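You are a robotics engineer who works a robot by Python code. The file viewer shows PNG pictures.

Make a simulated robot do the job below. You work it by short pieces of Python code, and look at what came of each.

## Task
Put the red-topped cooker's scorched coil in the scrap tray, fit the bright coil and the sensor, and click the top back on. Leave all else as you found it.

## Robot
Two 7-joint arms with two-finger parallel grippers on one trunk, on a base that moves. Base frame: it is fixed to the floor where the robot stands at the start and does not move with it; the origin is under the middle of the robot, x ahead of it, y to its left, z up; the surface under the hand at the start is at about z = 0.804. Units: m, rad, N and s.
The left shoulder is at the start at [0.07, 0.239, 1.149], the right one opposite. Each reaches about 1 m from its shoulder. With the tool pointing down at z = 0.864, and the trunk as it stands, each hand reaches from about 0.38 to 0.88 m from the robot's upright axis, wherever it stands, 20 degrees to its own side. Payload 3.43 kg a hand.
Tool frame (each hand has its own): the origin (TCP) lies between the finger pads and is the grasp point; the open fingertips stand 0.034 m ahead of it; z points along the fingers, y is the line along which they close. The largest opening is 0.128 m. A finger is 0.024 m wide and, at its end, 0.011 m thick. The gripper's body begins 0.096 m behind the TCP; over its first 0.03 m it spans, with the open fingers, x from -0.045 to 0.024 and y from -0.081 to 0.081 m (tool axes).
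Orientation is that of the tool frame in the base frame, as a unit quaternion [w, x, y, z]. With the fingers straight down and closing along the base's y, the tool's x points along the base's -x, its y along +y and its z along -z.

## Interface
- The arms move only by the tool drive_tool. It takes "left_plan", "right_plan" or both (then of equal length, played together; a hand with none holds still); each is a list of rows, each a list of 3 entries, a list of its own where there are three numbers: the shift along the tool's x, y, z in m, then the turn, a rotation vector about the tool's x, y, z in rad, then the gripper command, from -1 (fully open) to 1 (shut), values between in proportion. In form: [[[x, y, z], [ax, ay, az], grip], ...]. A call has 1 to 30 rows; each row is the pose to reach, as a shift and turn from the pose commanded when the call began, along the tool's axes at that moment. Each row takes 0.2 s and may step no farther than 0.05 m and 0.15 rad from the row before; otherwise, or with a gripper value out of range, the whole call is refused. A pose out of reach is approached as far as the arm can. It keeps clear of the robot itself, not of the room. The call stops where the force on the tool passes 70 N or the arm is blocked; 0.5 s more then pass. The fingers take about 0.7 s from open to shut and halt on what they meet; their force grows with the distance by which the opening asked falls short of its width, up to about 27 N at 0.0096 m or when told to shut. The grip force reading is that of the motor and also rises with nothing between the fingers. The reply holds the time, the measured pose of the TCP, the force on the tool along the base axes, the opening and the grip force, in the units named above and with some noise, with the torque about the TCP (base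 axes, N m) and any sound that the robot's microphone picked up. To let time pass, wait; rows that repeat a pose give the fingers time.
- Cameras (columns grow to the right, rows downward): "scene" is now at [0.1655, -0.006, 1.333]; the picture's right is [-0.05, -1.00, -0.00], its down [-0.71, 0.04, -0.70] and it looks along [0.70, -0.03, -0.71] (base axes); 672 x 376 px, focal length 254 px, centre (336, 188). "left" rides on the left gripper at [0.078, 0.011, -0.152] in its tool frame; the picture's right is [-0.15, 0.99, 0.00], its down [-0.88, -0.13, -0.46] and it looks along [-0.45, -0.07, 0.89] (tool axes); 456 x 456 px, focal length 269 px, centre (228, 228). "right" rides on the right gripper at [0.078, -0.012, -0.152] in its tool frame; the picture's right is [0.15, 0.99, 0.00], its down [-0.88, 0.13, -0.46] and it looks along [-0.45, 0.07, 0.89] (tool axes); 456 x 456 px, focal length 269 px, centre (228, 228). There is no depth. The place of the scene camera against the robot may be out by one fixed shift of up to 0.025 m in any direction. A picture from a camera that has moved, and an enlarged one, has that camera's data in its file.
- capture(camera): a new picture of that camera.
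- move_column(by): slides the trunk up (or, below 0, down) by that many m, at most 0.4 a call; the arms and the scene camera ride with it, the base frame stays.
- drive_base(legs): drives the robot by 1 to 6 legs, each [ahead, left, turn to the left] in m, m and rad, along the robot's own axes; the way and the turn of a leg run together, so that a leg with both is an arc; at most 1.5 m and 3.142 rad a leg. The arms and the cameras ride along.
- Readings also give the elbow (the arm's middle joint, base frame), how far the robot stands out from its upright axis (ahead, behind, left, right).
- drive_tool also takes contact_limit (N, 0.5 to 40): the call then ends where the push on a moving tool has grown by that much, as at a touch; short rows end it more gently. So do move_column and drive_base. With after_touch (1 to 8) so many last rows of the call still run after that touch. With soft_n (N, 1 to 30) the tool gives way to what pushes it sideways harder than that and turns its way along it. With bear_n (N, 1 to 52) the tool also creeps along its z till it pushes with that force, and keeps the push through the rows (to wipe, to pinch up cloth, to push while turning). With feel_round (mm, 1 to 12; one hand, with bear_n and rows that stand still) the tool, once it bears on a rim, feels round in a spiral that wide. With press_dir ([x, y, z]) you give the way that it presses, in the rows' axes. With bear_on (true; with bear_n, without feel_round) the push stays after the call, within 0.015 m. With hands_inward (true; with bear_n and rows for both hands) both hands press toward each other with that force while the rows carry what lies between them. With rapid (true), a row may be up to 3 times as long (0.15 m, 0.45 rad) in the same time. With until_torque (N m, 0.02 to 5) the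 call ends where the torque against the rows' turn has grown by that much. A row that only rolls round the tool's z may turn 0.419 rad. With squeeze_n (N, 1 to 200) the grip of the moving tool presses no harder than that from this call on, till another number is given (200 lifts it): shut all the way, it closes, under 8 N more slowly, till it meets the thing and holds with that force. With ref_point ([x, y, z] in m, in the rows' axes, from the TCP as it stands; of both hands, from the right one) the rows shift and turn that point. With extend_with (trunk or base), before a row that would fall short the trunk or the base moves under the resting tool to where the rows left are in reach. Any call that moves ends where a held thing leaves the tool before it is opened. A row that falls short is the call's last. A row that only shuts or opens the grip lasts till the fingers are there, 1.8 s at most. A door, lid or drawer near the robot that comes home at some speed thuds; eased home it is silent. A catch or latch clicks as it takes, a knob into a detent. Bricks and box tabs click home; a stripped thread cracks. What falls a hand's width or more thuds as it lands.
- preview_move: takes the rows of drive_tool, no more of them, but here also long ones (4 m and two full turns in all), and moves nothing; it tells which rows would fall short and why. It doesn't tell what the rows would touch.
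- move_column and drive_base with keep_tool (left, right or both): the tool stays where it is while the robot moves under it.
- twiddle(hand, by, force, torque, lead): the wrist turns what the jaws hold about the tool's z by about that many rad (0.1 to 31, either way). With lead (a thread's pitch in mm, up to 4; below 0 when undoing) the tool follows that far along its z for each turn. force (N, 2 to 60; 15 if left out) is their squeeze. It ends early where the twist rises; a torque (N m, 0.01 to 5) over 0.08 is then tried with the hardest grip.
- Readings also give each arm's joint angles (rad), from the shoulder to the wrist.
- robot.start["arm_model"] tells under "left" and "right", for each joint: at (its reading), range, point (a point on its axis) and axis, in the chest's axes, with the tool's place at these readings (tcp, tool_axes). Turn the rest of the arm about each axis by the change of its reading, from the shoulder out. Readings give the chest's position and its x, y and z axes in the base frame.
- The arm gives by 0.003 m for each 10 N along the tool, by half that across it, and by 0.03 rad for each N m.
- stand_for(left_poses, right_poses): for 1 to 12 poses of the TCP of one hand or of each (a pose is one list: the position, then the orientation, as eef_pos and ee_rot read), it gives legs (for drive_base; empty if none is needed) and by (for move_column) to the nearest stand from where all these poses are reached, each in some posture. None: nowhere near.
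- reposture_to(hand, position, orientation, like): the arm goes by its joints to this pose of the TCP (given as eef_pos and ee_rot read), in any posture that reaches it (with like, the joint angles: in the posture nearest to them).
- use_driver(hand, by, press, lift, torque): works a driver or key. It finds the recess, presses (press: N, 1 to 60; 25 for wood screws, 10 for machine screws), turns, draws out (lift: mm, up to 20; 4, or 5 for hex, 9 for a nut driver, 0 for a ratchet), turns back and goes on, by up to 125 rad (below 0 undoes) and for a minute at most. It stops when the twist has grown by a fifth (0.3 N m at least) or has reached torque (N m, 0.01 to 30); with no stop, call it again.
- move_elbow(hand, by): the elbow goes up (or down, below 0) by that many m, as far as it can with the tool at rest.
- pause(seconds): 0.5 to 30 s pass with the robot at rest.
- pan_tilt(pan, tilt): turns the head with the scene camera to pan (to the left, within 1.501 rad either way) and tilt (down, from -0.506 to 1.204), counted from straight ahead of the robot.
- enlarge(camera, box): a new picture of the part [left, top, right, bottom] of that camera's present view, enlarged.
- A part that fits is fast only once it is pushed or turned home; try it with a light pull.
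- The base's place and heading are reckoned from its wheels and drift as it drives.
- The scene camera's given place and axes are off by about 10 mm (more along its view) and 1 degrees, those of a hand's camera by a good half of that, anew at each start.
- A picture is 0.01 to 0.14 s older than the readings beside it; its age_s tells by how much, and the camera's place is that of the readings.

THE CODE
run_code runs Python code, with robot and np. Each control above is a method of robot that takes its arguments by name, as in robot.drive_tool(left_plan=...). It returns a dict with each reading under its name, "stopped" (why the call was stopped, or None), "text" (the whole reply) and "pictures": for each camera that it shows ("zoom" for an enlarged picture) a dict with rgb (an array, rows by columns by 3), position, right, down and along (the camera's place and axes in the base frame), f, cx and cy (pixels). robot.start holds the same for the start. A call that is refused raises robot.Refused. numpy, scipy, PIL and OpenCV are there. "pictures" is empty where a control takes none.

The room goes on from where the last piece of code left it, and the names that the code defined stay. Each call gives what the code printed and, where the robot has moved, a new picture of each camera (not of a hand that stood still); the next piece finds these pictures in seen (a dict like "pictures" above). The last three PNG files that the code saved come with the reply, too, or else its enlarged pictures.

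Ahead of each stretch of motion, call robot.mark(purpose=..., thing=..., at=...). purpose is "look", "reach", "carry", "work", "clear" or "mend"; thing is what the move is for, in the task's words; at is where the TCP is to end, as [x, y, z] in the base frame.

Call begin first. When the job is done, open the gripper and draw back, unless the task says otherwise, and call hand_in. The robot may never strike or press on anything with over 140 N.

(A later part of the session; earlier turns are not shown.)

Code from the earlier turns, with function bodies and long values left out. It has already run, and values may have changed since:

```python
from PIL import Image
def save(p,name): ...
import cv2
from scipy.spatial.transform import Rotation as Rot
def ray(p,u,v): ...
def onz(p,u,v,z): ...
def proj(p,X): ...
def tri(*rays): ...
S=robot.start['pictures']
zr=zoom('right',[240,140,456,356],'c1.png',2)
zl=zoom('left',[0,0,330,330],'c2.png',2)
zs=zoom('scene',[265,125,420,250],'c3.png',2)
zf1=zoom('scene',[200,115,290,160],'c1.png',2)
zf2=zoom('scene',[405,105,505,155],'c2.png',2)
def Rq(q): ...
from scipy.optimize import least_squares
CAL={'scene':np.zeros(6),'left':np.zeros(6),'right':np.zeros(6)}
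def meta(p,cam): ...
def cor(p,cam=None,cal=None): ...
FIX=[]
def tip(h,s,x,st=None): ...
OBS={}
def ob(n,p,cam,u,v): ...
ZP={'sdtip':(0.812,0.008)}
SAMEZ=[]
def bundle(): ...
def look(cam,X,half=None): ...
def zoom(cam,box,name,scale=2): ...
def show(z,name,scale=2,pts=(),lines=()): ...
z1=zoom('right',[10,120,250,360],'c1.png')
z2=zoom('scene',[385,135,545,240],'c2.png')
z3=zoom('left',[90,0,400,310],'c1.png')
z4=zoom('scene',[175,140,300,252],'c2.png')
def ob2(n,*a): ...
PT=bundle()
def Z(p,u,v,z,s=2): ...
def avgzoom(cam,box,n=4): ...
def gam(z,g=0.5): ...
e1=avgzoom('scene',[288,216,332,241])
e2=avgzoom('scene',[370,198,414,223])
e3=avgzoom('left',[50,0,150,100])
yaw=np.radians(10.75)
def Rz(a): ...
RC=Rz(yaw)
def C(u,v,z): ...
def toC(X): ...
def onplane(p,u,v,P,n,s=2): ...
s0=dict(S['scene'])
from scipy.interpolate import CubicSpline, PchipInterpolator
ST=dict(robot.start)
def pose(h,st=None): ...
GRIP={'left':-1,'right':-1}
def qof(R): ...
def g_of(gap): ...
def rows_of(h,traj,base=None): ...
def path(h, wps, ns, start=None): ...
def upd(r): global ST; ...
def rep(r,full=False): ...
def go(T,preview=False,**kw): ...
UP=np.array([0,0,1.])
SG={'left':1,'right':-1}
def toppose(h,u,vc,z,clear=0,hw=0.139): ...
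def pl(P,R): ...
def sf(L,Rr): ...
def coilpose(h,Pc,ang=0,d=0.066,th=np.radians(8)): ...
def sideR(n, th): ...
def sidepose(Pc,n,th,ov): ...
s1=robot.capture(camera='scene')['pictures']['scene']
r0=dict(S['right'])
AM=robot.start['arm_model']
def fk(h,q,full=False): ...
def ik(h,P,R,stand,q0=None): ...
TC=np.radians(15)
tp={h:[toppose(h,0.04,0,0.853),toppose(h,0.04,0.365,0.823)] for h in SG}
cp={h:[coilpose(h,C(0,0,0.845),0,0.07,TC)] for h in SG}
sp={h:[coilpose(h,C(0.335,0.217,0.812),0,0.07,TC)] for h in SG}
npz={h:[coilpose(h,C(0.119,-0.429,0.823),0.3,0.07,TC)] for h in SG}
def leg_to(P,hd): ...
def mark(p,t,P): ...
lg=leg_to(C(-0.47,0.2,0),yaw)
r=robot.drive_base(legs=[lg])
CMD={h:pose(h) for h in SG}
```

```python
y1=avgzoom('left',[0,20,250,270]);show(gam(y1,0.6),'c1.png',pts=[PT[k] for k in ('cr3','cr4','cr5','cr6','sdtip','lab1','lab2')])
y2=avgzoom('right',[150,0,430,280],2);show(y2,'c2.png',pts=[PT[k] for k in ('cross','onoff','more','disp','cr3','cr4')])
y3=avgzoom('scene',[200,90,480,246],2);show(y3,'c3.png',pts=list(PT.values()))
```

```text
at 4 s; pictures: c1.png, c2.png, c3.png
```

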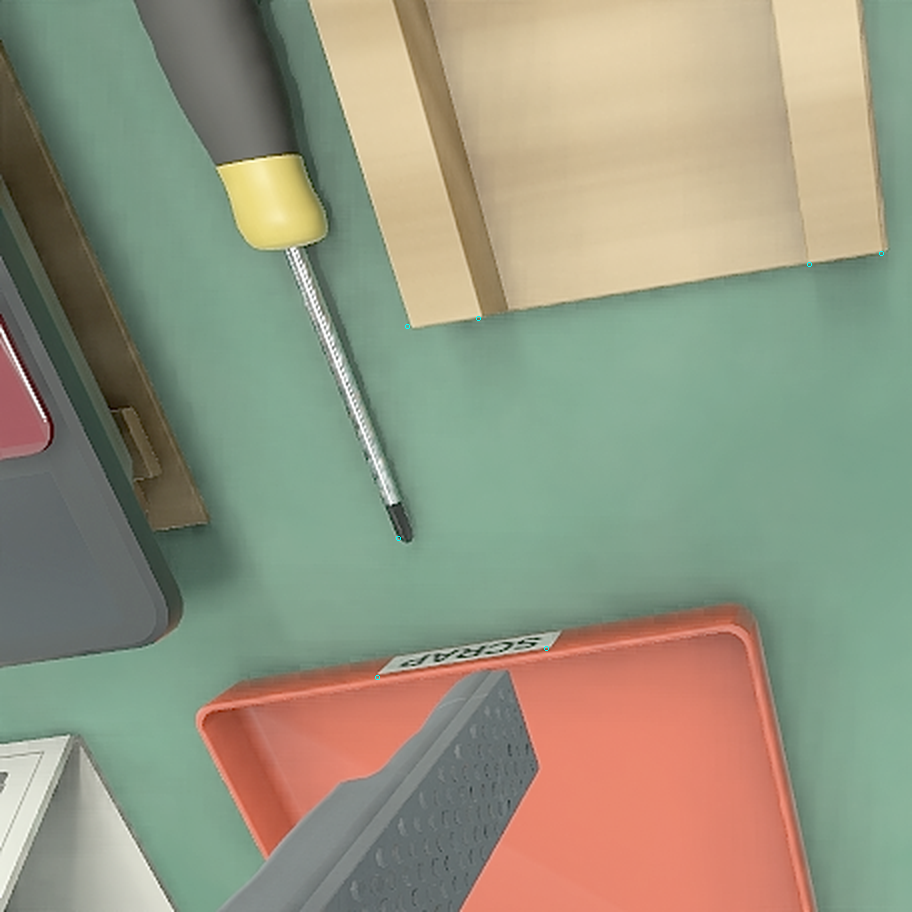

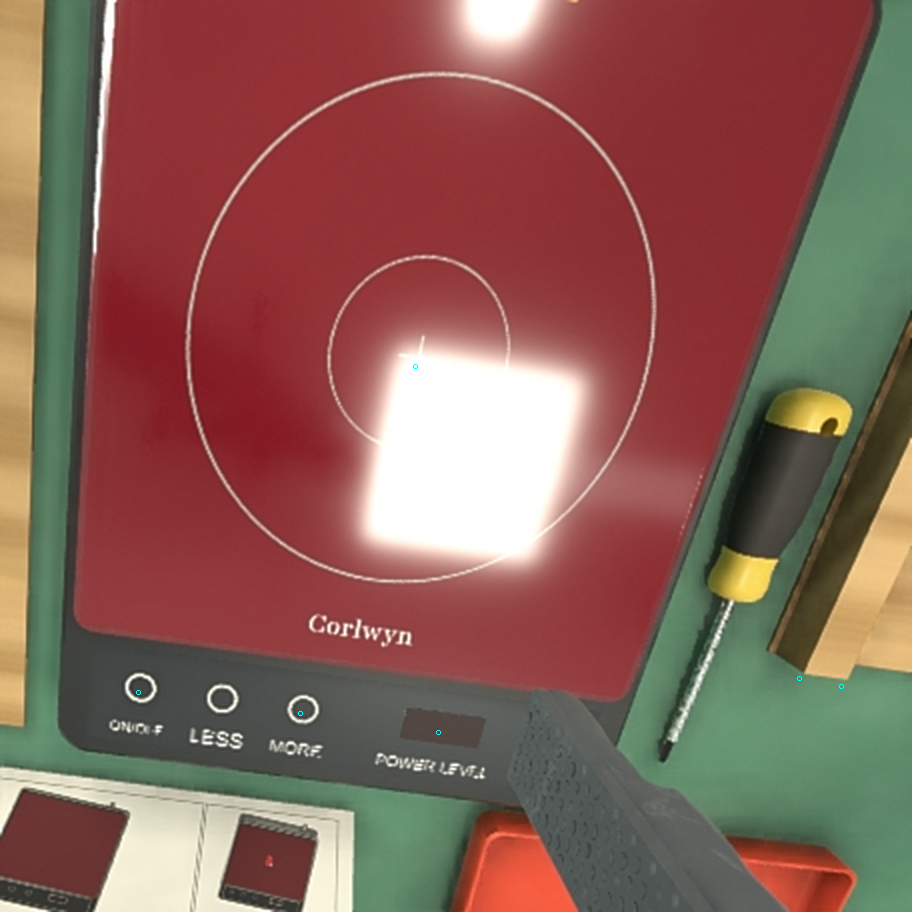

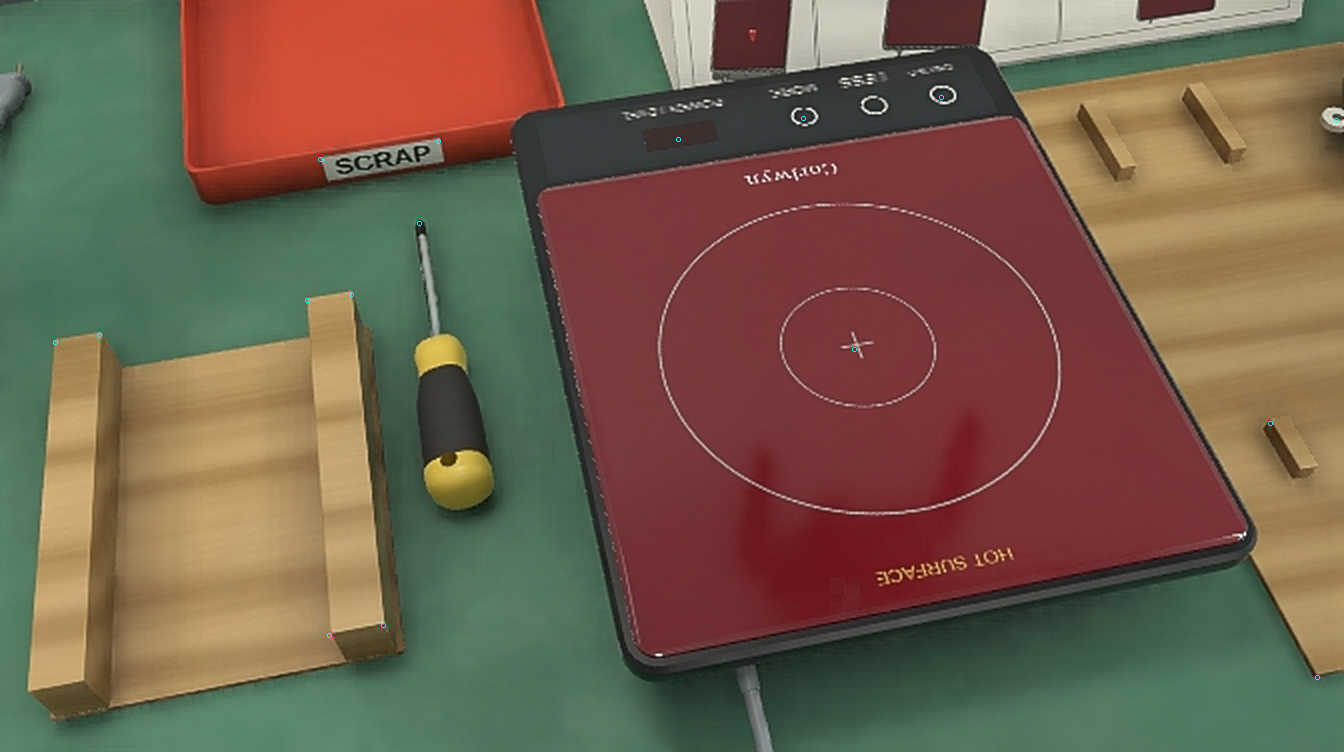

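```python
STAND=1;HEAD={0:0.002,1:0.189};SH=np.zeros(3);SO={0:np.zeros(3)}
for n in OBS:
    for p,u,v in OBS[n]: p['stand']=0
for p,*_ in FIX: p['stand']=0
for p in (zs,zl,zr,z1,z2,z3,z4,zf1,zf2,e1,e2,e3,s0,s1): p['stand']=0
def meta(p,cam):
    m={k:v for k,v in p.items() if k!='rgb'}; m['cam']=cam; m.setdefault('stand',STAND); return m
def cor(p,cam=None,cal=None,sh=None,so=None):
    cam=cam or p['cam']; c=(cal or CAL)[cam];st=p.setdefault('stand',STAND)
    sh=SH if sh is None else sh; so=SO if so is None else so
    if '_R' not in p:
        U,_,Vt=np.linalg.svd(np.array([p['right'],p['down'],p['along']]).T);p['_R']=U@Vt
    R=p['_R'];R2=R@cv2.Rodrigues(np.array(c[:3]))[0];P=np.array(p['position'])+R@c[3:]
    if cam=='scene': P=P+Rz(HEAD[st])@sh
    if st in so:
        Q=Rz(so[st][2]);P=Q@(P-[0.2,0,0])+[0.2+so[st][0],so[st][1],0];R2=Q@R2
    q=dict(p);q['position']=P;q['right'],q['down'],q['along']=R2.T
    return q
def Rz(a): return np.array([[np.cos(a),-np.sin(a),0],[np.sin(a),np.cos(a),0],[0,0,1]])
def bundle(verbose=True):
    global SH,SO
    names=[n for n in OBS if len(OBS[n])>1];cams=list(CAL);k=21+3*STAND
    X0=[tri(*[ray(cor(p),u,v) for p,u,v in OBS[n]])[0] for n in names];lab=[]
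    def f(x):
        cal={c:x[6*i:6*i+6] for i,c in enumerate(cams)};sh=x[18:21];so=dict(enumerate(x[21:k].reshape(-1,3)));X=dict(zip(names,x[k:].reshape(-1,3)));r=[];lab.clear()
        for p,P,u,v in FIX: r+=list((proj(cor(p,cal=cal,sh=sh,so={}),P)-[u,v])/p['f']/0.0015);lab.extend(['fix'+p['cam']]*2)
        for n in names:
            for p,u,v in OBS[n]: r+=list((proj(cor(p,cal=cal,sh=sh,so=so),X[n])-[u,v])/p['f']/0.0015);lab.extend([n+p['cam']+str(p['stand'])]*2)
            if n in ZP: r.append((X[n][2]-ZP[n][0])/ZP[n][1]);lab.append('z'+n)
        for g in SAMEZ:
            m=np.mean([X[n][2] for n in g]); r+=[(X[n][2]-m)/0.0005 for n in g]
        for c in cams:
            r+=list(cal[c][:3]/(0.017 if c=='scene' else 0.01))+list(cal[c][3:]/(0.01 if c=='scene' else 0.006))
        r+=list(sh/0.015)
        for s_ in so.values(): r+=list(s_/[0.005,0.005,0.008])
        return np.array(r)
    s=least_squares(f,np.r_[np.concatenate([CAL[c] for c in cams]),SH,np.concatenate([SO.get(i,np.zeros(3)) for i in range(STAND)]),np.ravel(X0)],max_nfev=8)
    for i,c in enumerate(cams): CAL[c]=s.x[6*i:6*i+6].copy()
    SH=s.x[18:21].copy();SO=dict(enumerate(s.x[21:k].reshape(-1,3).copy()))
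    print('cost',s.cost,len(s.fun),'worst',[(lab[i] if i<len(lab) else i,round(s.fun[i],1)) for i in np.argsort(-np.abs(s.fun))[:4]]);print(CAL,SH,SO)
    return dict(zip(names,s.x[k:].reshape(-1,3)))
ob2('cr3',y1,411,328,y2,805,673,y3,353,292);ob2('cr4',y1,482,317,y2,848,680,y3,309,298);ob2('cr5',y1,811,262,y3,100,333);ob2('cr6',y1,883,251,y3,56,340)
ob2('cr1',y3,386,624);ob2('cr2',y3,333,633);ob2('sdtip',y1,406,542,y2,663,761,y3,420,220);ob2('lab1',y1,550,648,y3,322,159);ob2('lab2',y1,380,675,y3,440,140)
ob2('cross',y2,420.5,357,y3,857.5,345);ob2('onoff',y2,140.5,688,y3,943,94.5);ob2('more',y2,303.5,709,y3,804.5,115.5);ob2('disp',y2,443,727,y3,680,136);ob2('b_nl',y3,1319,675)
del ZP['sdtip']
PT=bundle()
for k in ('cross','onoff','more','disp','cr1','cr3','cr6','b_nl','b_nr','coilc'): print(k,toC(PT[k]))
for zz in (0.863,0.859):
  print(zz,'left chamfer edge',toC(Z(e1,128,200,zz)),toC(Z(e3,600,515,zz)),toC(Z(zs,306,180,zz)),toC(Z(zl,560,690,zz)),toC(Z(y1,103,470,zz)))
  print('right edge',toC(Z(y2,61,650,zz)),toC(Z(y2,88,100,zz)),toC(Z(y3,1150,330,zz)))
print('skirt bottom',toC(onplane(y1,165,555,C(0,0.14,0),RC[:,1])),toC(onplane(y1,20,262,C(0,0.14,0),RC[:,1])))
y4=avgzoom('left',[0,100,100,200]);show(gam(y4,0.5),'c1.png')
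T={h:path(h,[(*toppose(h,0.04,0,0.885,0.014),-1)],[19]) for h in SG}
go(T,preview=True)
```

```text
cost 31.26480825316327 203 worst [('fixscene', np.float64(1.9)), ('zb_nl', np.float64(-1.7)), ('b_nlright0', np.float64(-1.6)), ('fixscene', np.float64(-1.5))]
{'scene': array([ 0.0082, -0.0071,  0.011 ,  0.0143,  0.0123,  0.0012]), 'left': array([-0.0081, -0.0016, -0.0066,  0.0012, -0.0015,  0.0007]), 'right': array([ 0.0054, -0.0117,  0.0005,  0.0035, -0.0052, -0.0012])} [-0.0027 -0.006   0.0169] {0: array([-0.0017,  0.0001,  0.0001])}
cross [-0.002  -0.0004  0.8662]
onoff [ 0.1623 -0.1014  0.8633]
more [ 0.1616 -0.0212  0.8637]
disp [0.1608 0.0494 0.8631]
cr1 [-0.082   0.2375  0.8294]
cr3 [0.1181 0.2376 0.8293]
cr6 [0.118  0.3918 0.8294]
b_nl [-0.1813 -0.1728  0.8026]
b_nr [-0.1811 -0.5327  0.8024]
coilc [ 0.1237 -0.4357  0.8261]
0.863 left chamfer edge [-0.1179  0.1391  0.863 ] [-0.0971  0.1401  0.863 ] [0.1503 0.1392 0.863 ] [0.1397 0.1393 0.863 ] [0.1439 0.1418 0.863 ]
right edge [ 0.1479 -0.1402  0.863 ] [-0.0689 -0.14    0.863 ] [-0.0198 -0.143   0.863 ]
0.859 left chamfer edge [-0.1148  0.1393  0.859 ] [-0.0979  0.1389  0.859 ] [0.1557 0.1394 0.859 ] [0.142 0.138 0.859] [0.1443 0.1388 0.859 ]
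right edge [ 0.1495 -0.141   0.859 ] [-0.0695 -0.1408  0.859 ] [-0.017  -0.1457  0.859 ]
skirt bottom [0.1744 0.14   0.8509] [0.0851 0.14   0.8545]
every row is in reach
at 4 s; pictures: scene, c1.png
```

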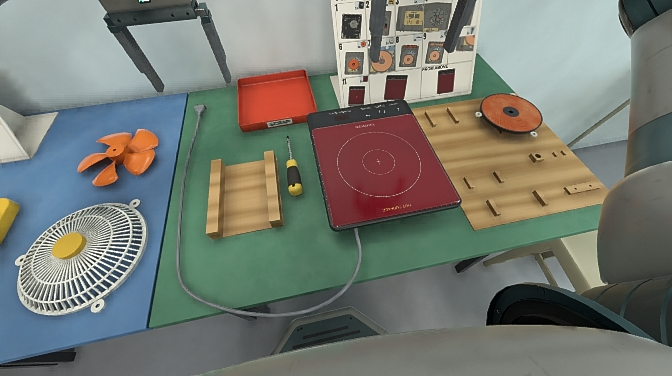

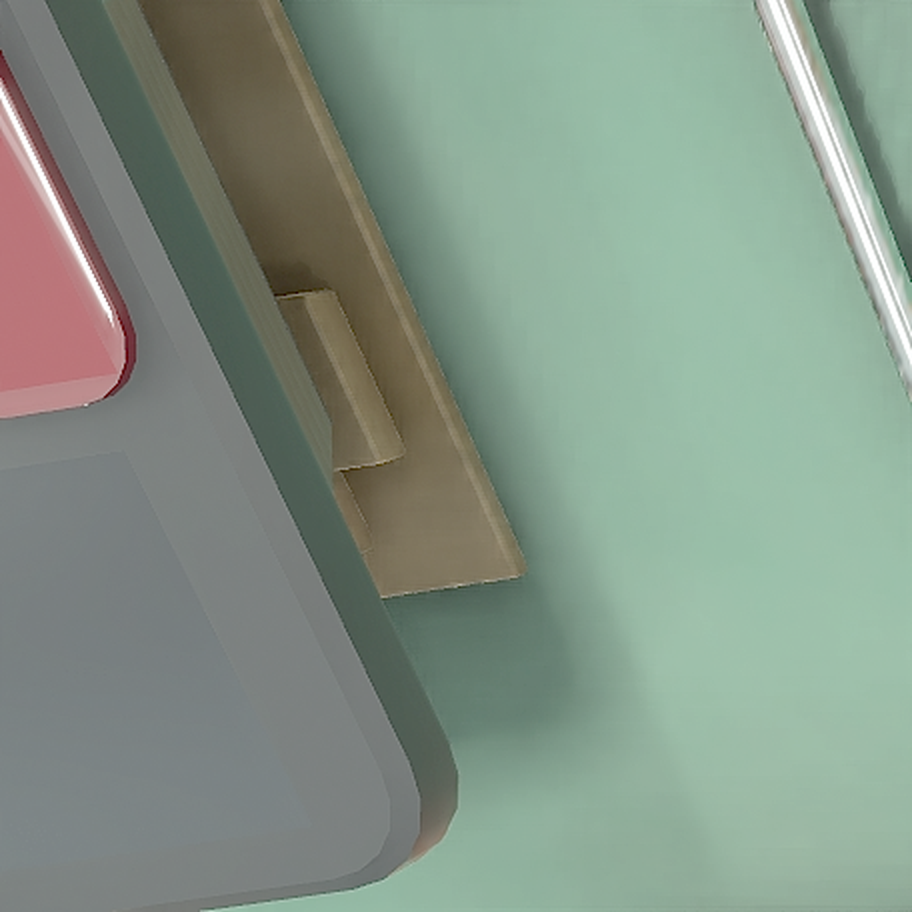

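```python
T={h:path(h,[(*toppose(h,0.039,0,0.895,0.016,0.14),-1),(*toppose(h,0.039,0,0.851,0.008,0.14),-1)],[18,5]) for h in SG}
mark('reach','top of the red-topped cooker',T['left'][-1][0])
r=go(T)
g1=avgzoom('left',[0,0,456,456],2);show(g1,'c1.png',pts=list(PT.values()));g2=avgzoom('right',[0,0,456,456],2);show(g2,'c2.png',pts=list(PT.values()))
```

```text
t 9.3 stopped: None
  > left joints allow a turn about the tool's z of: [2.967, -2.967]
  > right joints allow a turn about the tool's z of: [3.665, -2.094]
  left C [0.0395 0.1674 0.8758] F [-0.6504  0.3271  0.2   ] T [ 0.0356 -0.0271  0.01  ] gap 0.1283 0.1
  right C [ 0.0393 -0.1643  0.8756] F [-1.45   -0.1318 -0.4   ] T [ 0.0042 -0.0313 -0.01  ] gap 0.1282 0.1
at 9 s; pictures: scene, right, left, c1.png, c2.png
```

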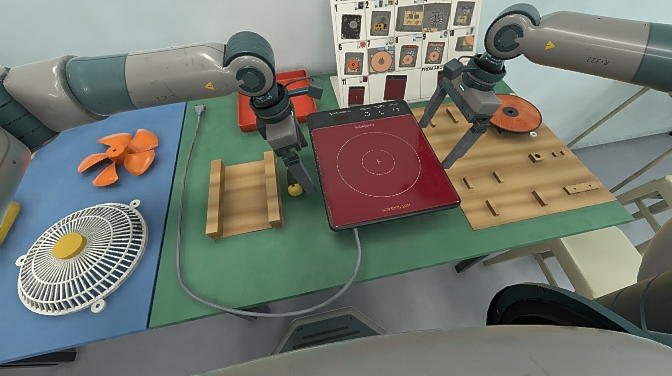

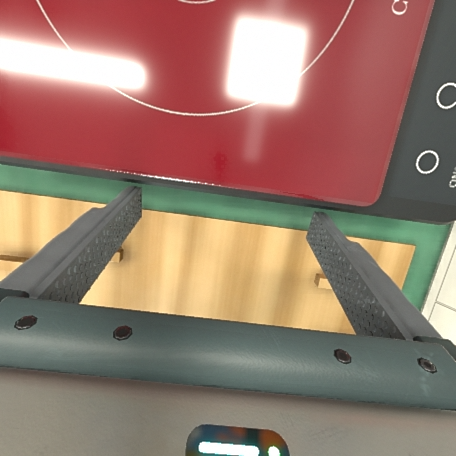

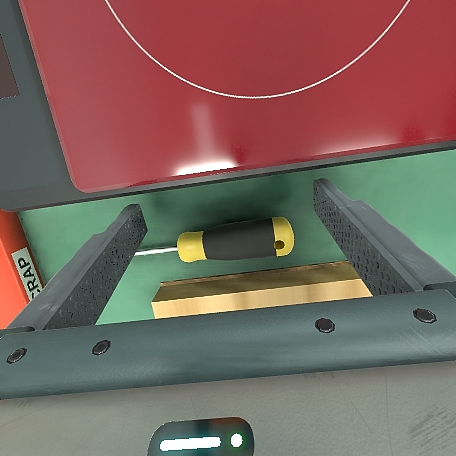

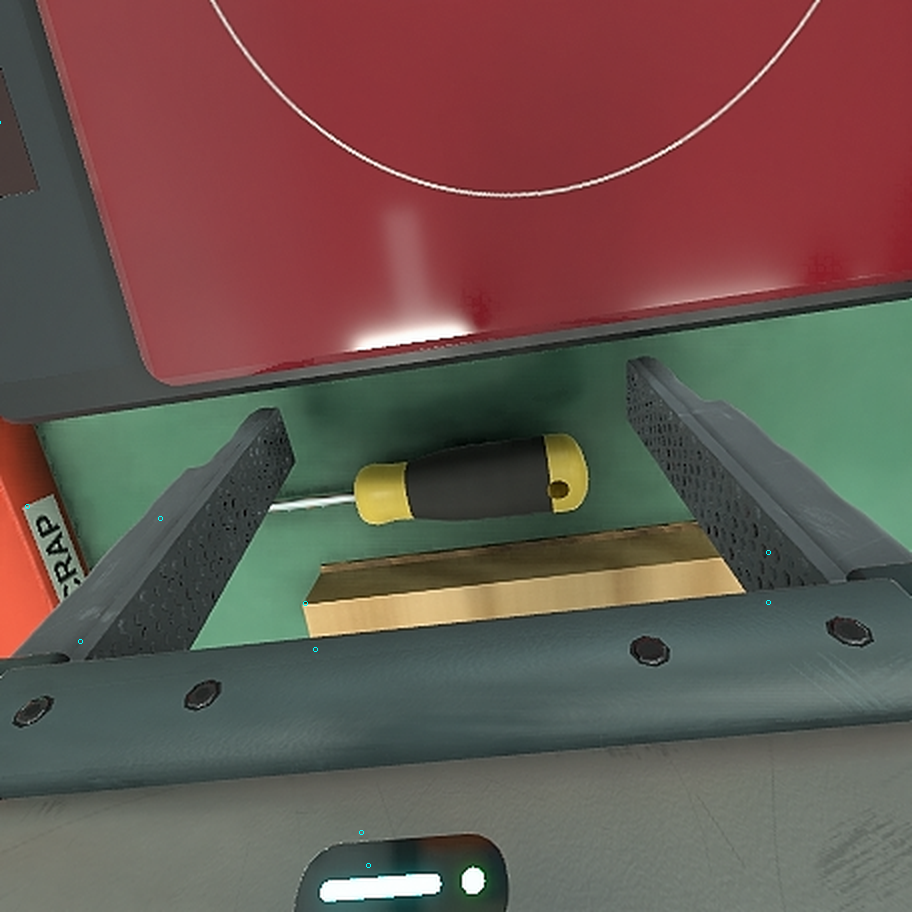

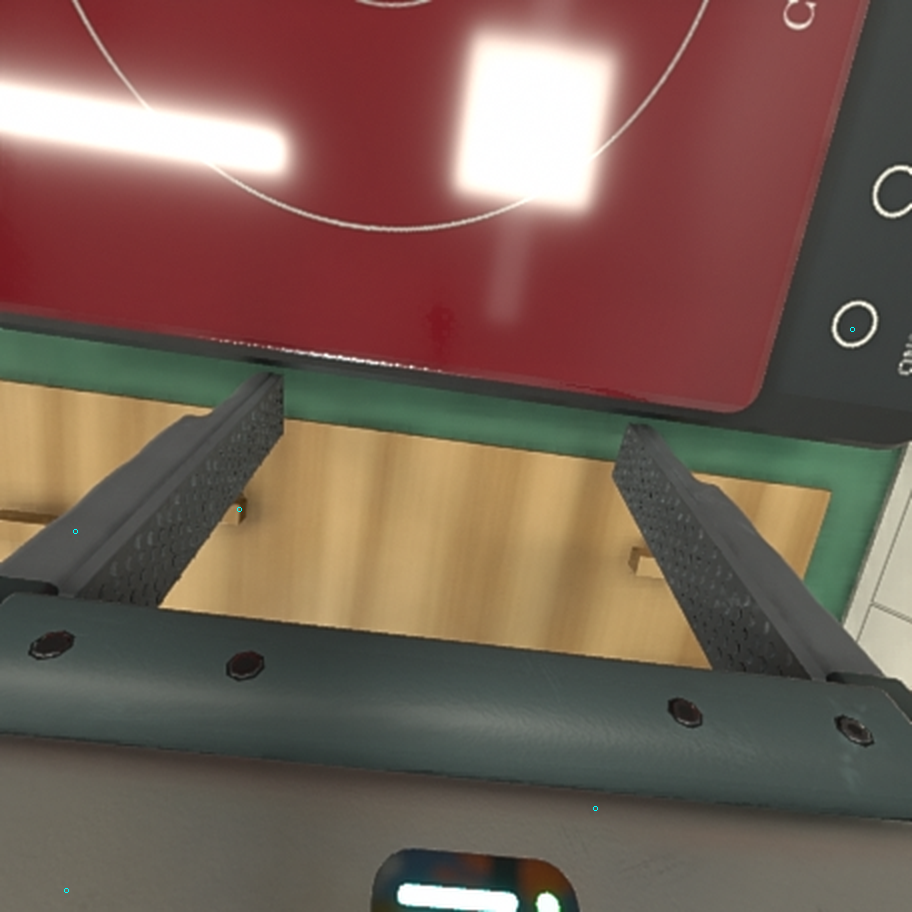

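```python
ob2('onoff',g2,855,323.5);ob2('cr3',g1,303,603)
ob2('sdhole',g1,559,489,z3,350,379,z4,866,409,y3,448,458,y2,829,426)
ob2('b_fl',g2,831,490,y2,22,726,z1,877,763)
PT=bundle()
for k in ('cross','onoff','more','disp','cr1','cr3','cr6','b_nl','b_nr','b_fl','coilc','sdhole'): print(k,toC(PT[k]))
zz=0.860
print('left edge',toC(Z(g1,100,413,zz)),toC(Z(g1,500,355,zz)),toC(Z(g1,900,298,zz)))
print('right edge',toC(Z(g2,10,329,zz)),toC(Z(g2,450,395,zz)),toC(Z(g2,820,444,zz)))
for h in SG: print(h,[toC(tip(h,s,1,ST)) for s in (-1,1)],toC(CMD[h][0]),Rot.from_matrix(pose(h)[1]@CMD[h][1].T).as_rotvec())
print('handle',[toC(Z(g1,u,v,0.818)) for u,v in [(355,492),(589,470),(520,437),(520,515)]])
```

```text
cost 51.1410326616523 223 worst [('sdholeleft0', np.float64(2.3)), ('onoffright0', np.float64(2.1)), ('fixright', np.float64(-2.1)), ('b_flright0', np.float64(-2.0))]
{'scene': array([ 0.0104, -0.0081,  0.0115,  0.0149,  0.0152,  0.0002]), 'left': array([-0.0128, -0.0023, -0.0069,  0.0015, -0.0023,  0.0006]), 'right': array([ 0.005 , -0.0089,  0.0029,  0.0029, -0.0051, -0.0006])} [-0.0001 -0.0061  0.0169] {0: array([-0.0017,  0.0009, -0.0004])}
cross [-0.0015  0.0002  0.8667]
onoff [ 0.1612 -0.1001  0.8652]
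more [ 0.1613 -0.0207  0.8649]
disp [0.1611 0.0498 0.8641]
cr1 [-0.081   0.2379  0.8298]
cr3 [0.119  0.2378 0.8298]
cr6 [0.1188 0.3918 0.8299]
b_nl [-0.181  -0.1714  0.8036]
b_nr [-0.1815 -0.5291  0.8035]
b_fl [ 0.2228 -0.17    0.8019]
coilc [ 0.1203 -0.432   0.8292]
sdhole [0.0013 0.1995 0.8276]
left edge [0.1605 0.139  0.86  ] [0.0204 0.1383 0.86  ] [-0.1051  0.138   0.86  ]
right edge [-0.1063 -0.1396  0.86  ] [ 0.0358 -0.1413  0.86  ] [ 0.1662 -0.1406  0.86  ]
left [array([0.1036, 0.1489, 0.845 ]), array([-0.0247,  0.1492,  0.845 ])] [0.039  0.1651 0.875 ] [-0.004  -0.0008 -0.0024]
right [array([-0.0248, -0.146 ,  0.8449]), array([ 0.1034, -0.1459,  0.8447])] [ 0.039  -0.1651  0.875 ] [0.0052 0.0021 0.0005]
handle [array([0.0893, 0.1927, 0.818 ]), array([-0.0128,  0.1958,  0.818 ]), array([0.0148, 0.1775, 0.818 ]), array([0.0186, 0.2126, 0.818 ])]
at 9 s; pictures: none, as the robot has not moved
```

```python
V=RC[:,1];U_=RC[:,0]
T={'left':path('left',[(CMD['left'][0]-V*0.0108-UP*0.001,CMD['left'][1],-1)],[3]),'right':path('right',[(CMD['right'][0]+V*0.0058-UP*0.001,Rz(-0.004)@CMD['right'][1],-1)],[3])}
mark('reach','top of the red-topped cooker',T['left'][-1][0])
r=go(T)
def both(moves,force,mid=None,preview=False,**kw):
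    # moves: list of (world shift, world rotvec) of the held thing's middle
    Pl,Rl=pose('left');Pr,Rr=pose('right')
    if mid is None: mid=(Pl+Pr)/2-UP*0.025
    a={h+'_plan':[[(RH[h].T@np.array(s,float)).tolist(),(RH[h].T@np.array(w,float)).tolist(),GRIP[h]] for s,w in moves] for h in SG}
    if preview: print(robot.preview_move(**a)['text']);return
    r=robot.drive_tool(**a,bear_n=force,hands_inward=True,ref_point=(RH['right'].T@(mid-Pr)).tolist(),**kw);rep(r)
    for h in SG:
        if not r['stopped']: RH[h]=Rot.from_rotvec(moves[-1][1]).as_matrix()@RH[h]
        CMD[h]=(pose(h)[0],RH[h]);print(' ',h,'rot dev',RC.T@Rot.from_matrix(pose(h)[1]@RH[h].T).as_rotvec(),'tips',[toC(tip(h,s,1,ST)) for s in (-1,1)])
    return r
RH={h:CMD[h][1] for h in SG};Z3=np.zeros(3)
r=both([(Z3,Z3)]*4,30)
```

```text
t 10.4 stopped: None
  > left joints allow a turn about the tool's z of: [2.967, -2.967]
  > right joints allow a turn about the tool's z of: [3.665, -2.094]
  left C [0.0395 0.157  0.8741] F [-0.9029  0.0696  0.3   ] T [ 0.0042 -0.0313  0.06  ] gap 0.1283 0.1
  right C [ 0.041  -0.1581  0.875 ] F [ 0.781   0.3607 -0.5   ] T [-0.0159  0.0234  0.    ] gap 0.1282 0.0
t 11.4 stopped: None
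  > left joints allow a turn about the tool's z of: [2.967, -2.967]
  > right joints allow a turn about the tool's z of: [3.665, -2.269]
  left C [0.0382 0.155  0.8753] F [-2.7278 32.2752  3.5   ] T [ 0.6301 -0.0586 -0.05  ] gap 0.1282 0.1
  right C [ 0.0388 -0.1564  0.8753] F [  2.3223 -26.9053   0.2   ] T [-0.508   0.0048  0.47  ] gap 0.1282 0.0
  left rot dev [ 0.0258 -0.0009  0.0031] tips [array([0.1024, 0.1378, 0.844 ]), array([-0.0258,  0.1374,  0.8439])]
  right rot dev [-0.0215  0.0022  0.0044] tips [array([-0.0254, -0.1389,  0.8442]), array([ 0.1028, -0.1388,  0.8439])]
at 11 s; pictures: scene, right, left
```

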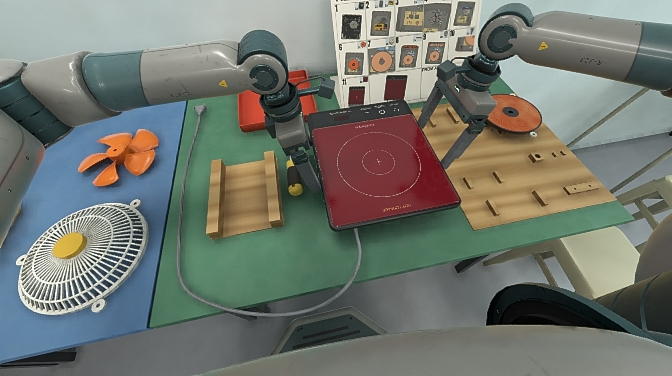

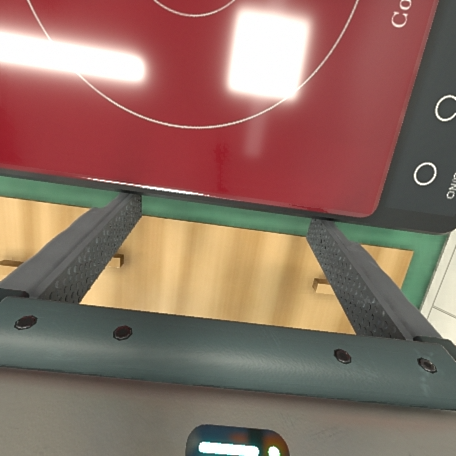

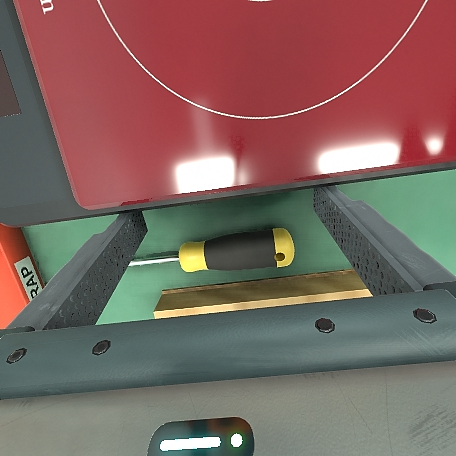

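```python
REF={h:avgzoom(h,[0,0,456,456],2) for h in SG};REFS=avgzoom('scene',[290,90,540,240],2);REFPOSE={h:pose(h) for h in SG}
REFN=avgzoom('scene',[320,205,390,245],2)
mark('work','top of the red-topped cooker',pose('left')[0]+UP*0.01)
r=both([(UP*0.002*i,Z3) for i in range(1,6)],32)
q=avgzoom('scene',[320,205,390,245],2)
Image.fromarray(np.vstack([gam(REFN)['rgb'],gam(q)['rgb']])).save('c1.png')
```

```text
t 13.0 stopped: None
  > left joints allow a turn about the tool's z of: [2.967, -2.967]
  > right joints allow a turn about the tool's z of: [3.665, -2.269]
  > heard: pop
  left C [0.0395 0.1538 0.881 ] F [ 0.1686 30.911  -3.7   ] T [ 0.7125 -0.0538 -0.21  ] gap 0.1282 0.0
  right C [ 0.0389 -0.1578  0.8833] F [ -0.2992 -31.5987  -2.8   ] T [-0.7189 -0.0874  0.27  ] gap 0.1282 0.0
  left rot dev [ 0.0331 -0.0009 -0.0042] tips [array([0.1035, 0.1364, 0.8496]), array([-0.0247,  0.1369,  0.8495])]
  right rot dev [-0.0302  0.0007 -0.0002] tips [array([-0.0251, -0.1403,  0.8519]), array([ 0.1031, -0.1408,  0.8518])]
at 13 s; pictures: scene, right, left, c1.png
```

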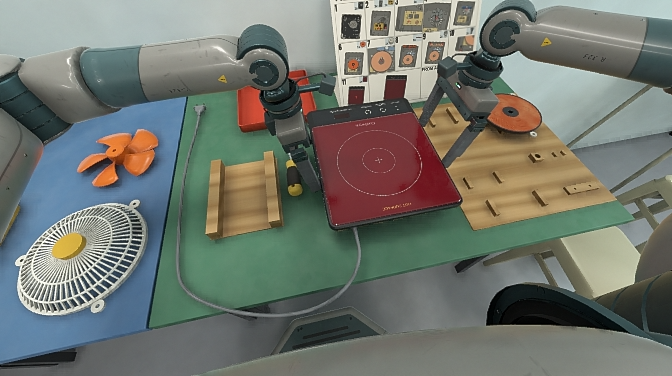

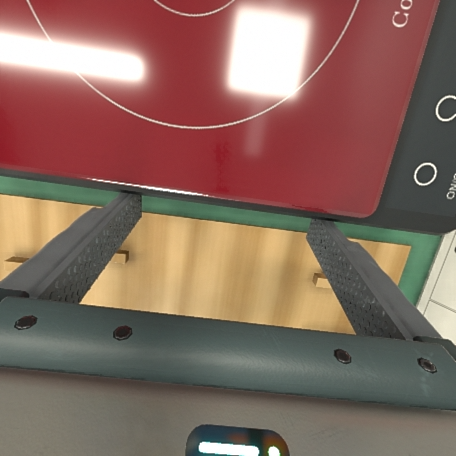

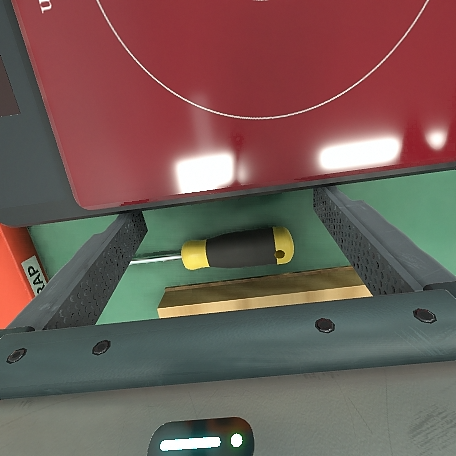

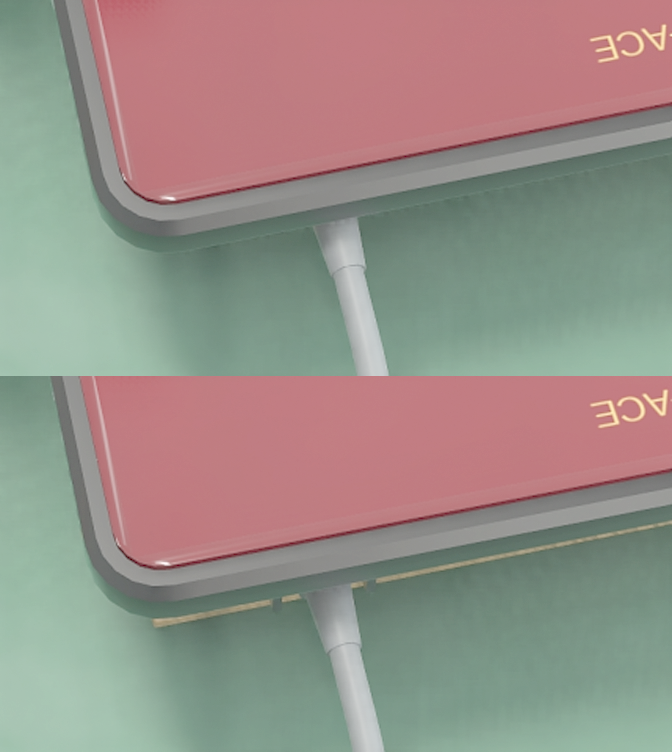

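```python
q=avgzoom('scene',[90,110,330,245],2)
show(q,'c1.png',lines=[[C(-0.145,0.222,0.83),C(0.205,0.222,0.83),C(0.205,0.502,0.83),C(-0.145,0.502,0.83),C(-0.145,0.222,0.83)],[C(-0.036,0.5,0.803),C(-0.036,0.54,0.803),C(0.115,0.54,0.803),C(0.115,0.5,0.803)]])
s2=dict(seen['scene']);s2['cam']='scene'
print(toC(tri(ray(cor(s0),128,221),ray(cor(s2),135,203.5))[0]))
def smooth(wps,ns):
    t=np.r_[0,np.cumsum(ns)];Y=np.array([np.zeros(6)]+[np.r_[s,w] for s,w in wps])
    f=PchipInterpolator(np.r_[-1,t,t[-1]+1],np.vstack([Y[0],Y,Y[-1]]))
    return [(y[:3],y[3:]) for y in f(np.arange(1,t[-1]+1))]
M=smooth([(UP*0.035,Z3),(UP*0.06+V*0.04,Z3),(UP*0.06+V*0.32,Z3),(UP*0.03+V*0.364,Z3),(UP*0.0+V*0.364,Z3)],[4,3,10,3,4])
both(M,30,preview=True)
```

```text
[0.0505 0.5757 0.7995]
every row is in reach
at 13 s; pictures: scene, c1.png
```

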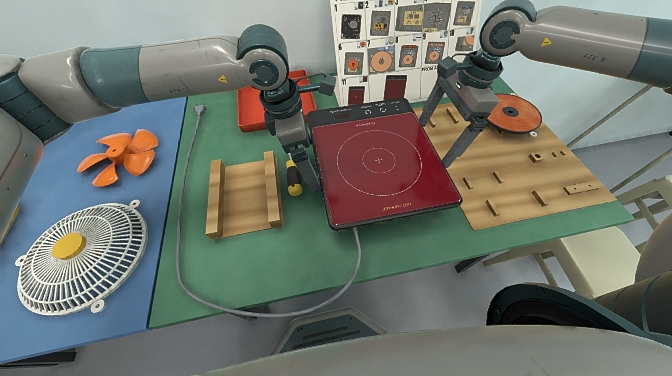

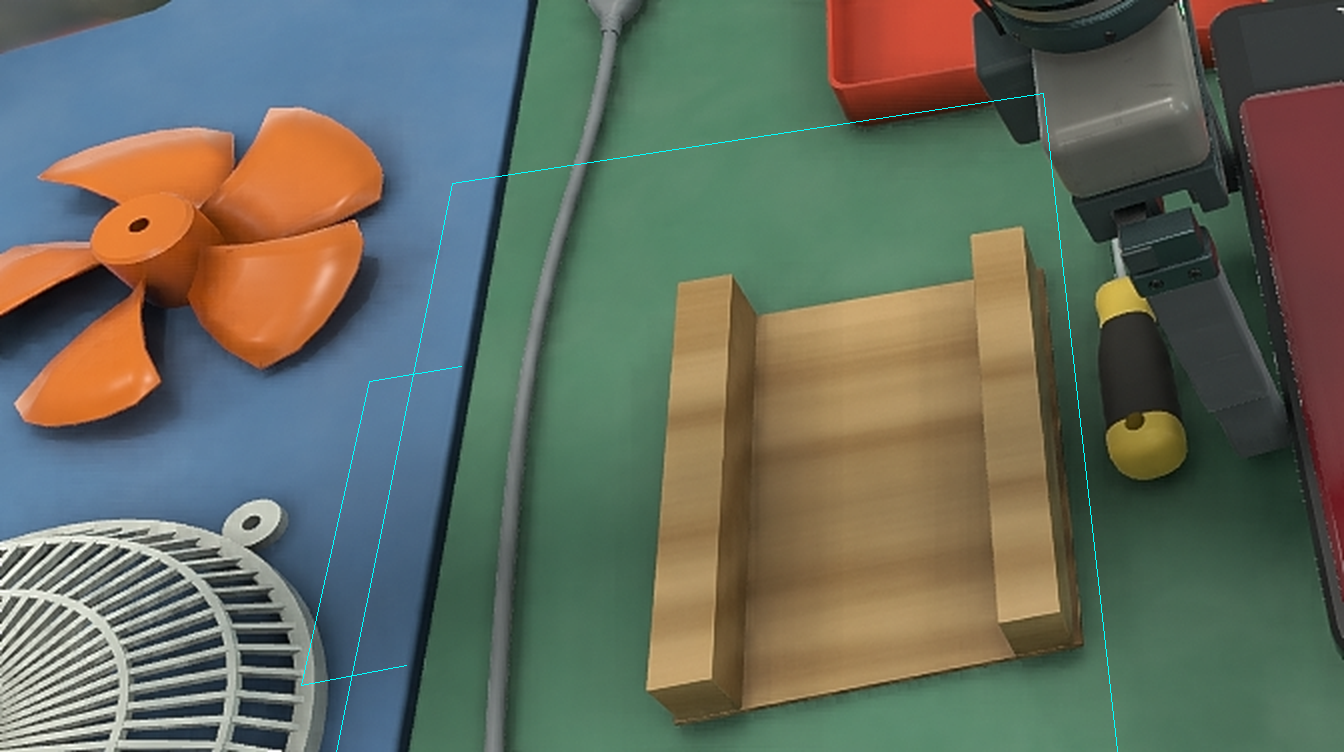

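```python
M=smooth([(UP*0.035,Z3),(UP*0.06+V*0.04,Z3),(UP*0.06+V*0.315,Z3),(UP*0.03+V*0.359,Z3),(-UP*0.008+V*0.359,Z3)],[4,3,10,3,5])
mark('carry','top of the red-topped cooker',pose('left')[0]+M[-1][0])
r=both(M,30)
q=avgzoom('scene',[300,90,480,240],2);show(q,'c1.png')
```

```text
t 18.7 stopped: None
  > left joints allow a turn about the tool's z of: [2.443, -3.491]
  > right joints allow a turn about the tool's z of: [2.967, -2.967]
  left C [0.0386 0.4445 0.8752] F [ 0.3656 -1.2909 -0.2   ] T [ 0.0061 -0.0215  0.02  ] gap 0.1283 0.0
  right C [0.0383 0.2742 0.8772] F [ 0.0236 -0.4116  0.    ] T [ 0.0061 -0.0215 -0.05  ] gap 0.1282 0.1
  left rot dev [-0.0056 -0.0014 -0.0023] tips [array([0.1027, 0.426 , 0.8445]), array([-0.0256,  0.4263,  0.8443])]
  right rot dev [-0.0004 -0.0005 -0.0029] tips [array([-0.0256,  0.2928,  0.8463]), array([0.1025, 0.2919, 0.8463])]
at 19 s; pictures: scene, right, left, c1.png
```

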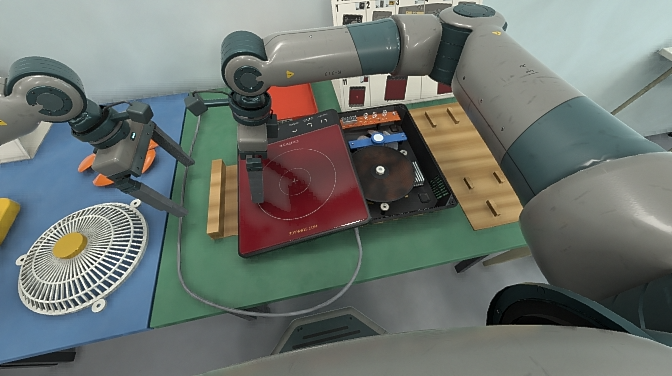

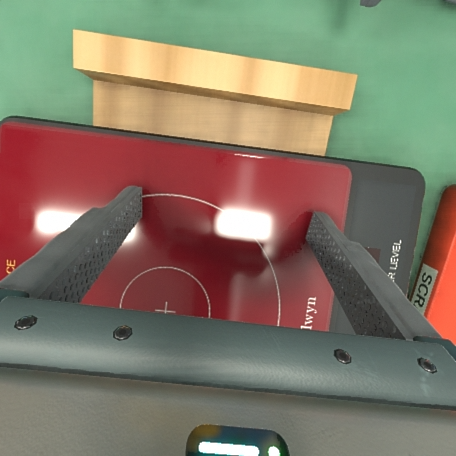

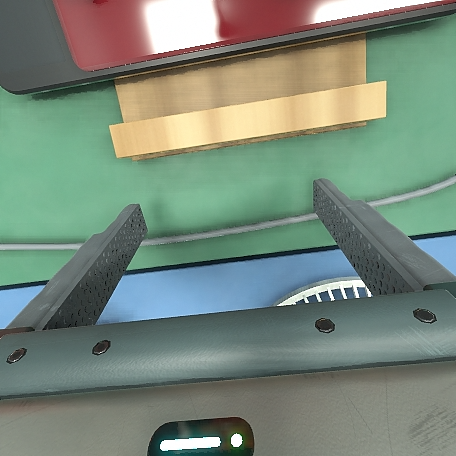

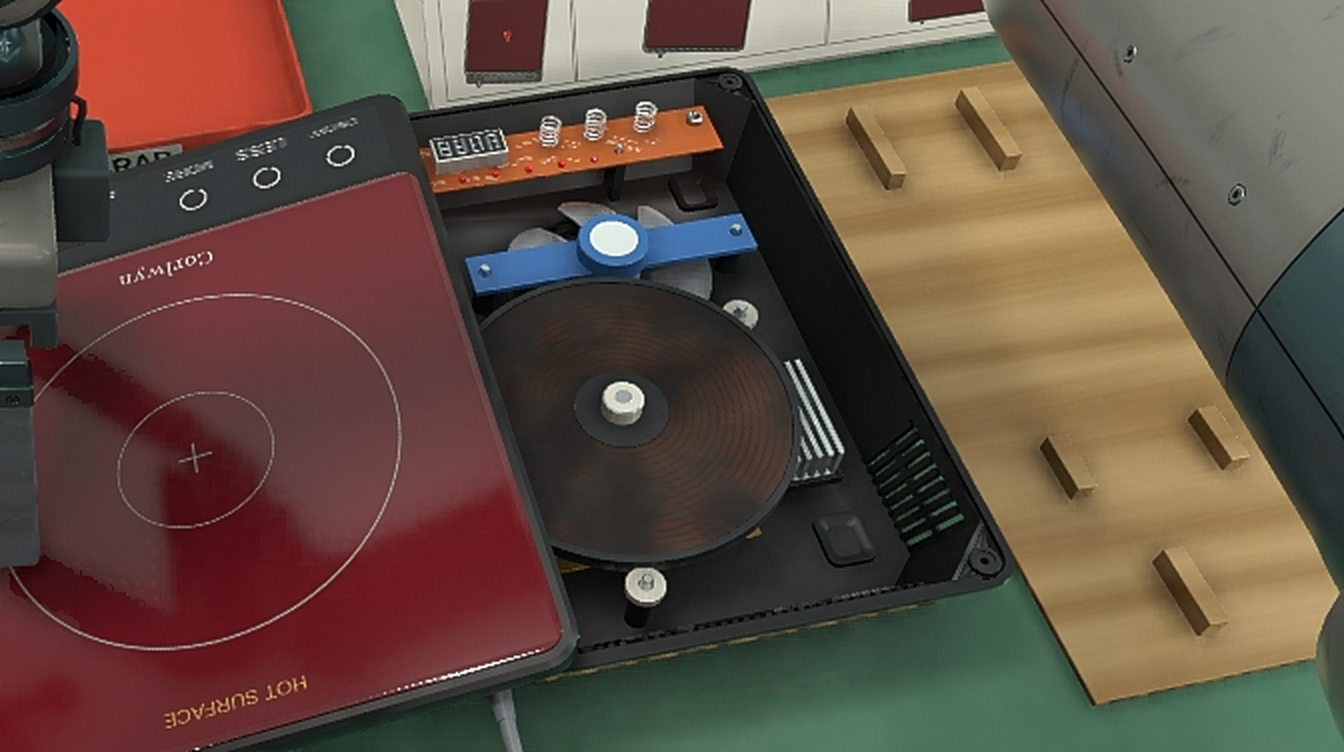

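```python
print(r['text'])
m1=avgzoom('scene',[200,100,400,270],2);show(m1,'c1.png')
m2=avgzoom('left',[0,0,456,456],2);show(m2,'c2.png',pts=list(PT.values()));m3=avgzoom('right',[0,0,456,456],2);show(m3,'c3.png',pts=list(PT.values()));m4=q
```

```text
time_s: 18.7
left_eef_pos: [0.6199, 0.3942, 0.8752]
left_ee_rot: [0.068, 0.765, -0.635, 0.083]
left_wrist_force: [0.6, -1.2, -0.2]
left_wrist_torque: [0.01, -0.02, 0.02]
left_finger_gap: 0.1283
left_grip_force: 0.0
left_joint angles: [1.353, 0.988, -1.408, 2.103, -1.592, 1.421, -0.476]
left_elbow: [0.3769, 0.6922, 1.0979]
right_eef_pos: [0.6514, 0.2268, 0.8772]
right_ee_rot: [-0.08, 0.637, 0.764, 0.067]
right_wrist_force: [0.1, -0.4, 0.0]
right_wrist_torque: [0.01, -0.02, -0.05]
right_finger_gap: 0.1282
right_grip_force: 0.1
right_joint angles: [1.461, 0.253, -1.548, 1.876, -1.689, 1.388, 0.058]
right_elbow: [0.7046, -0.1607, 1.1053]
left joints allow a turn about the tool's z of: [2.443, -3.491]
right joints allow a turn about the tool's z of: [2.967, -2.967]
trunk travel left (down, up): [-0.629, 0.311]
robot x, y, heading: [0.162, 0.0538, 0.189]
stands out: [0.594, 0.299, 0.655, 0.371]
chest position: [0.1669, 0.0625, 1.1494]
chest axes: [[0.9822, 0.1876, -0.0041], [-0.1876, 0.9822, -0.0013], [0.0038, 0.002, 1.0]]
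head pan, tilt: [-0.201, 0.998]
at 19 s; pictures: c1.png, c2.png, c3.png
```

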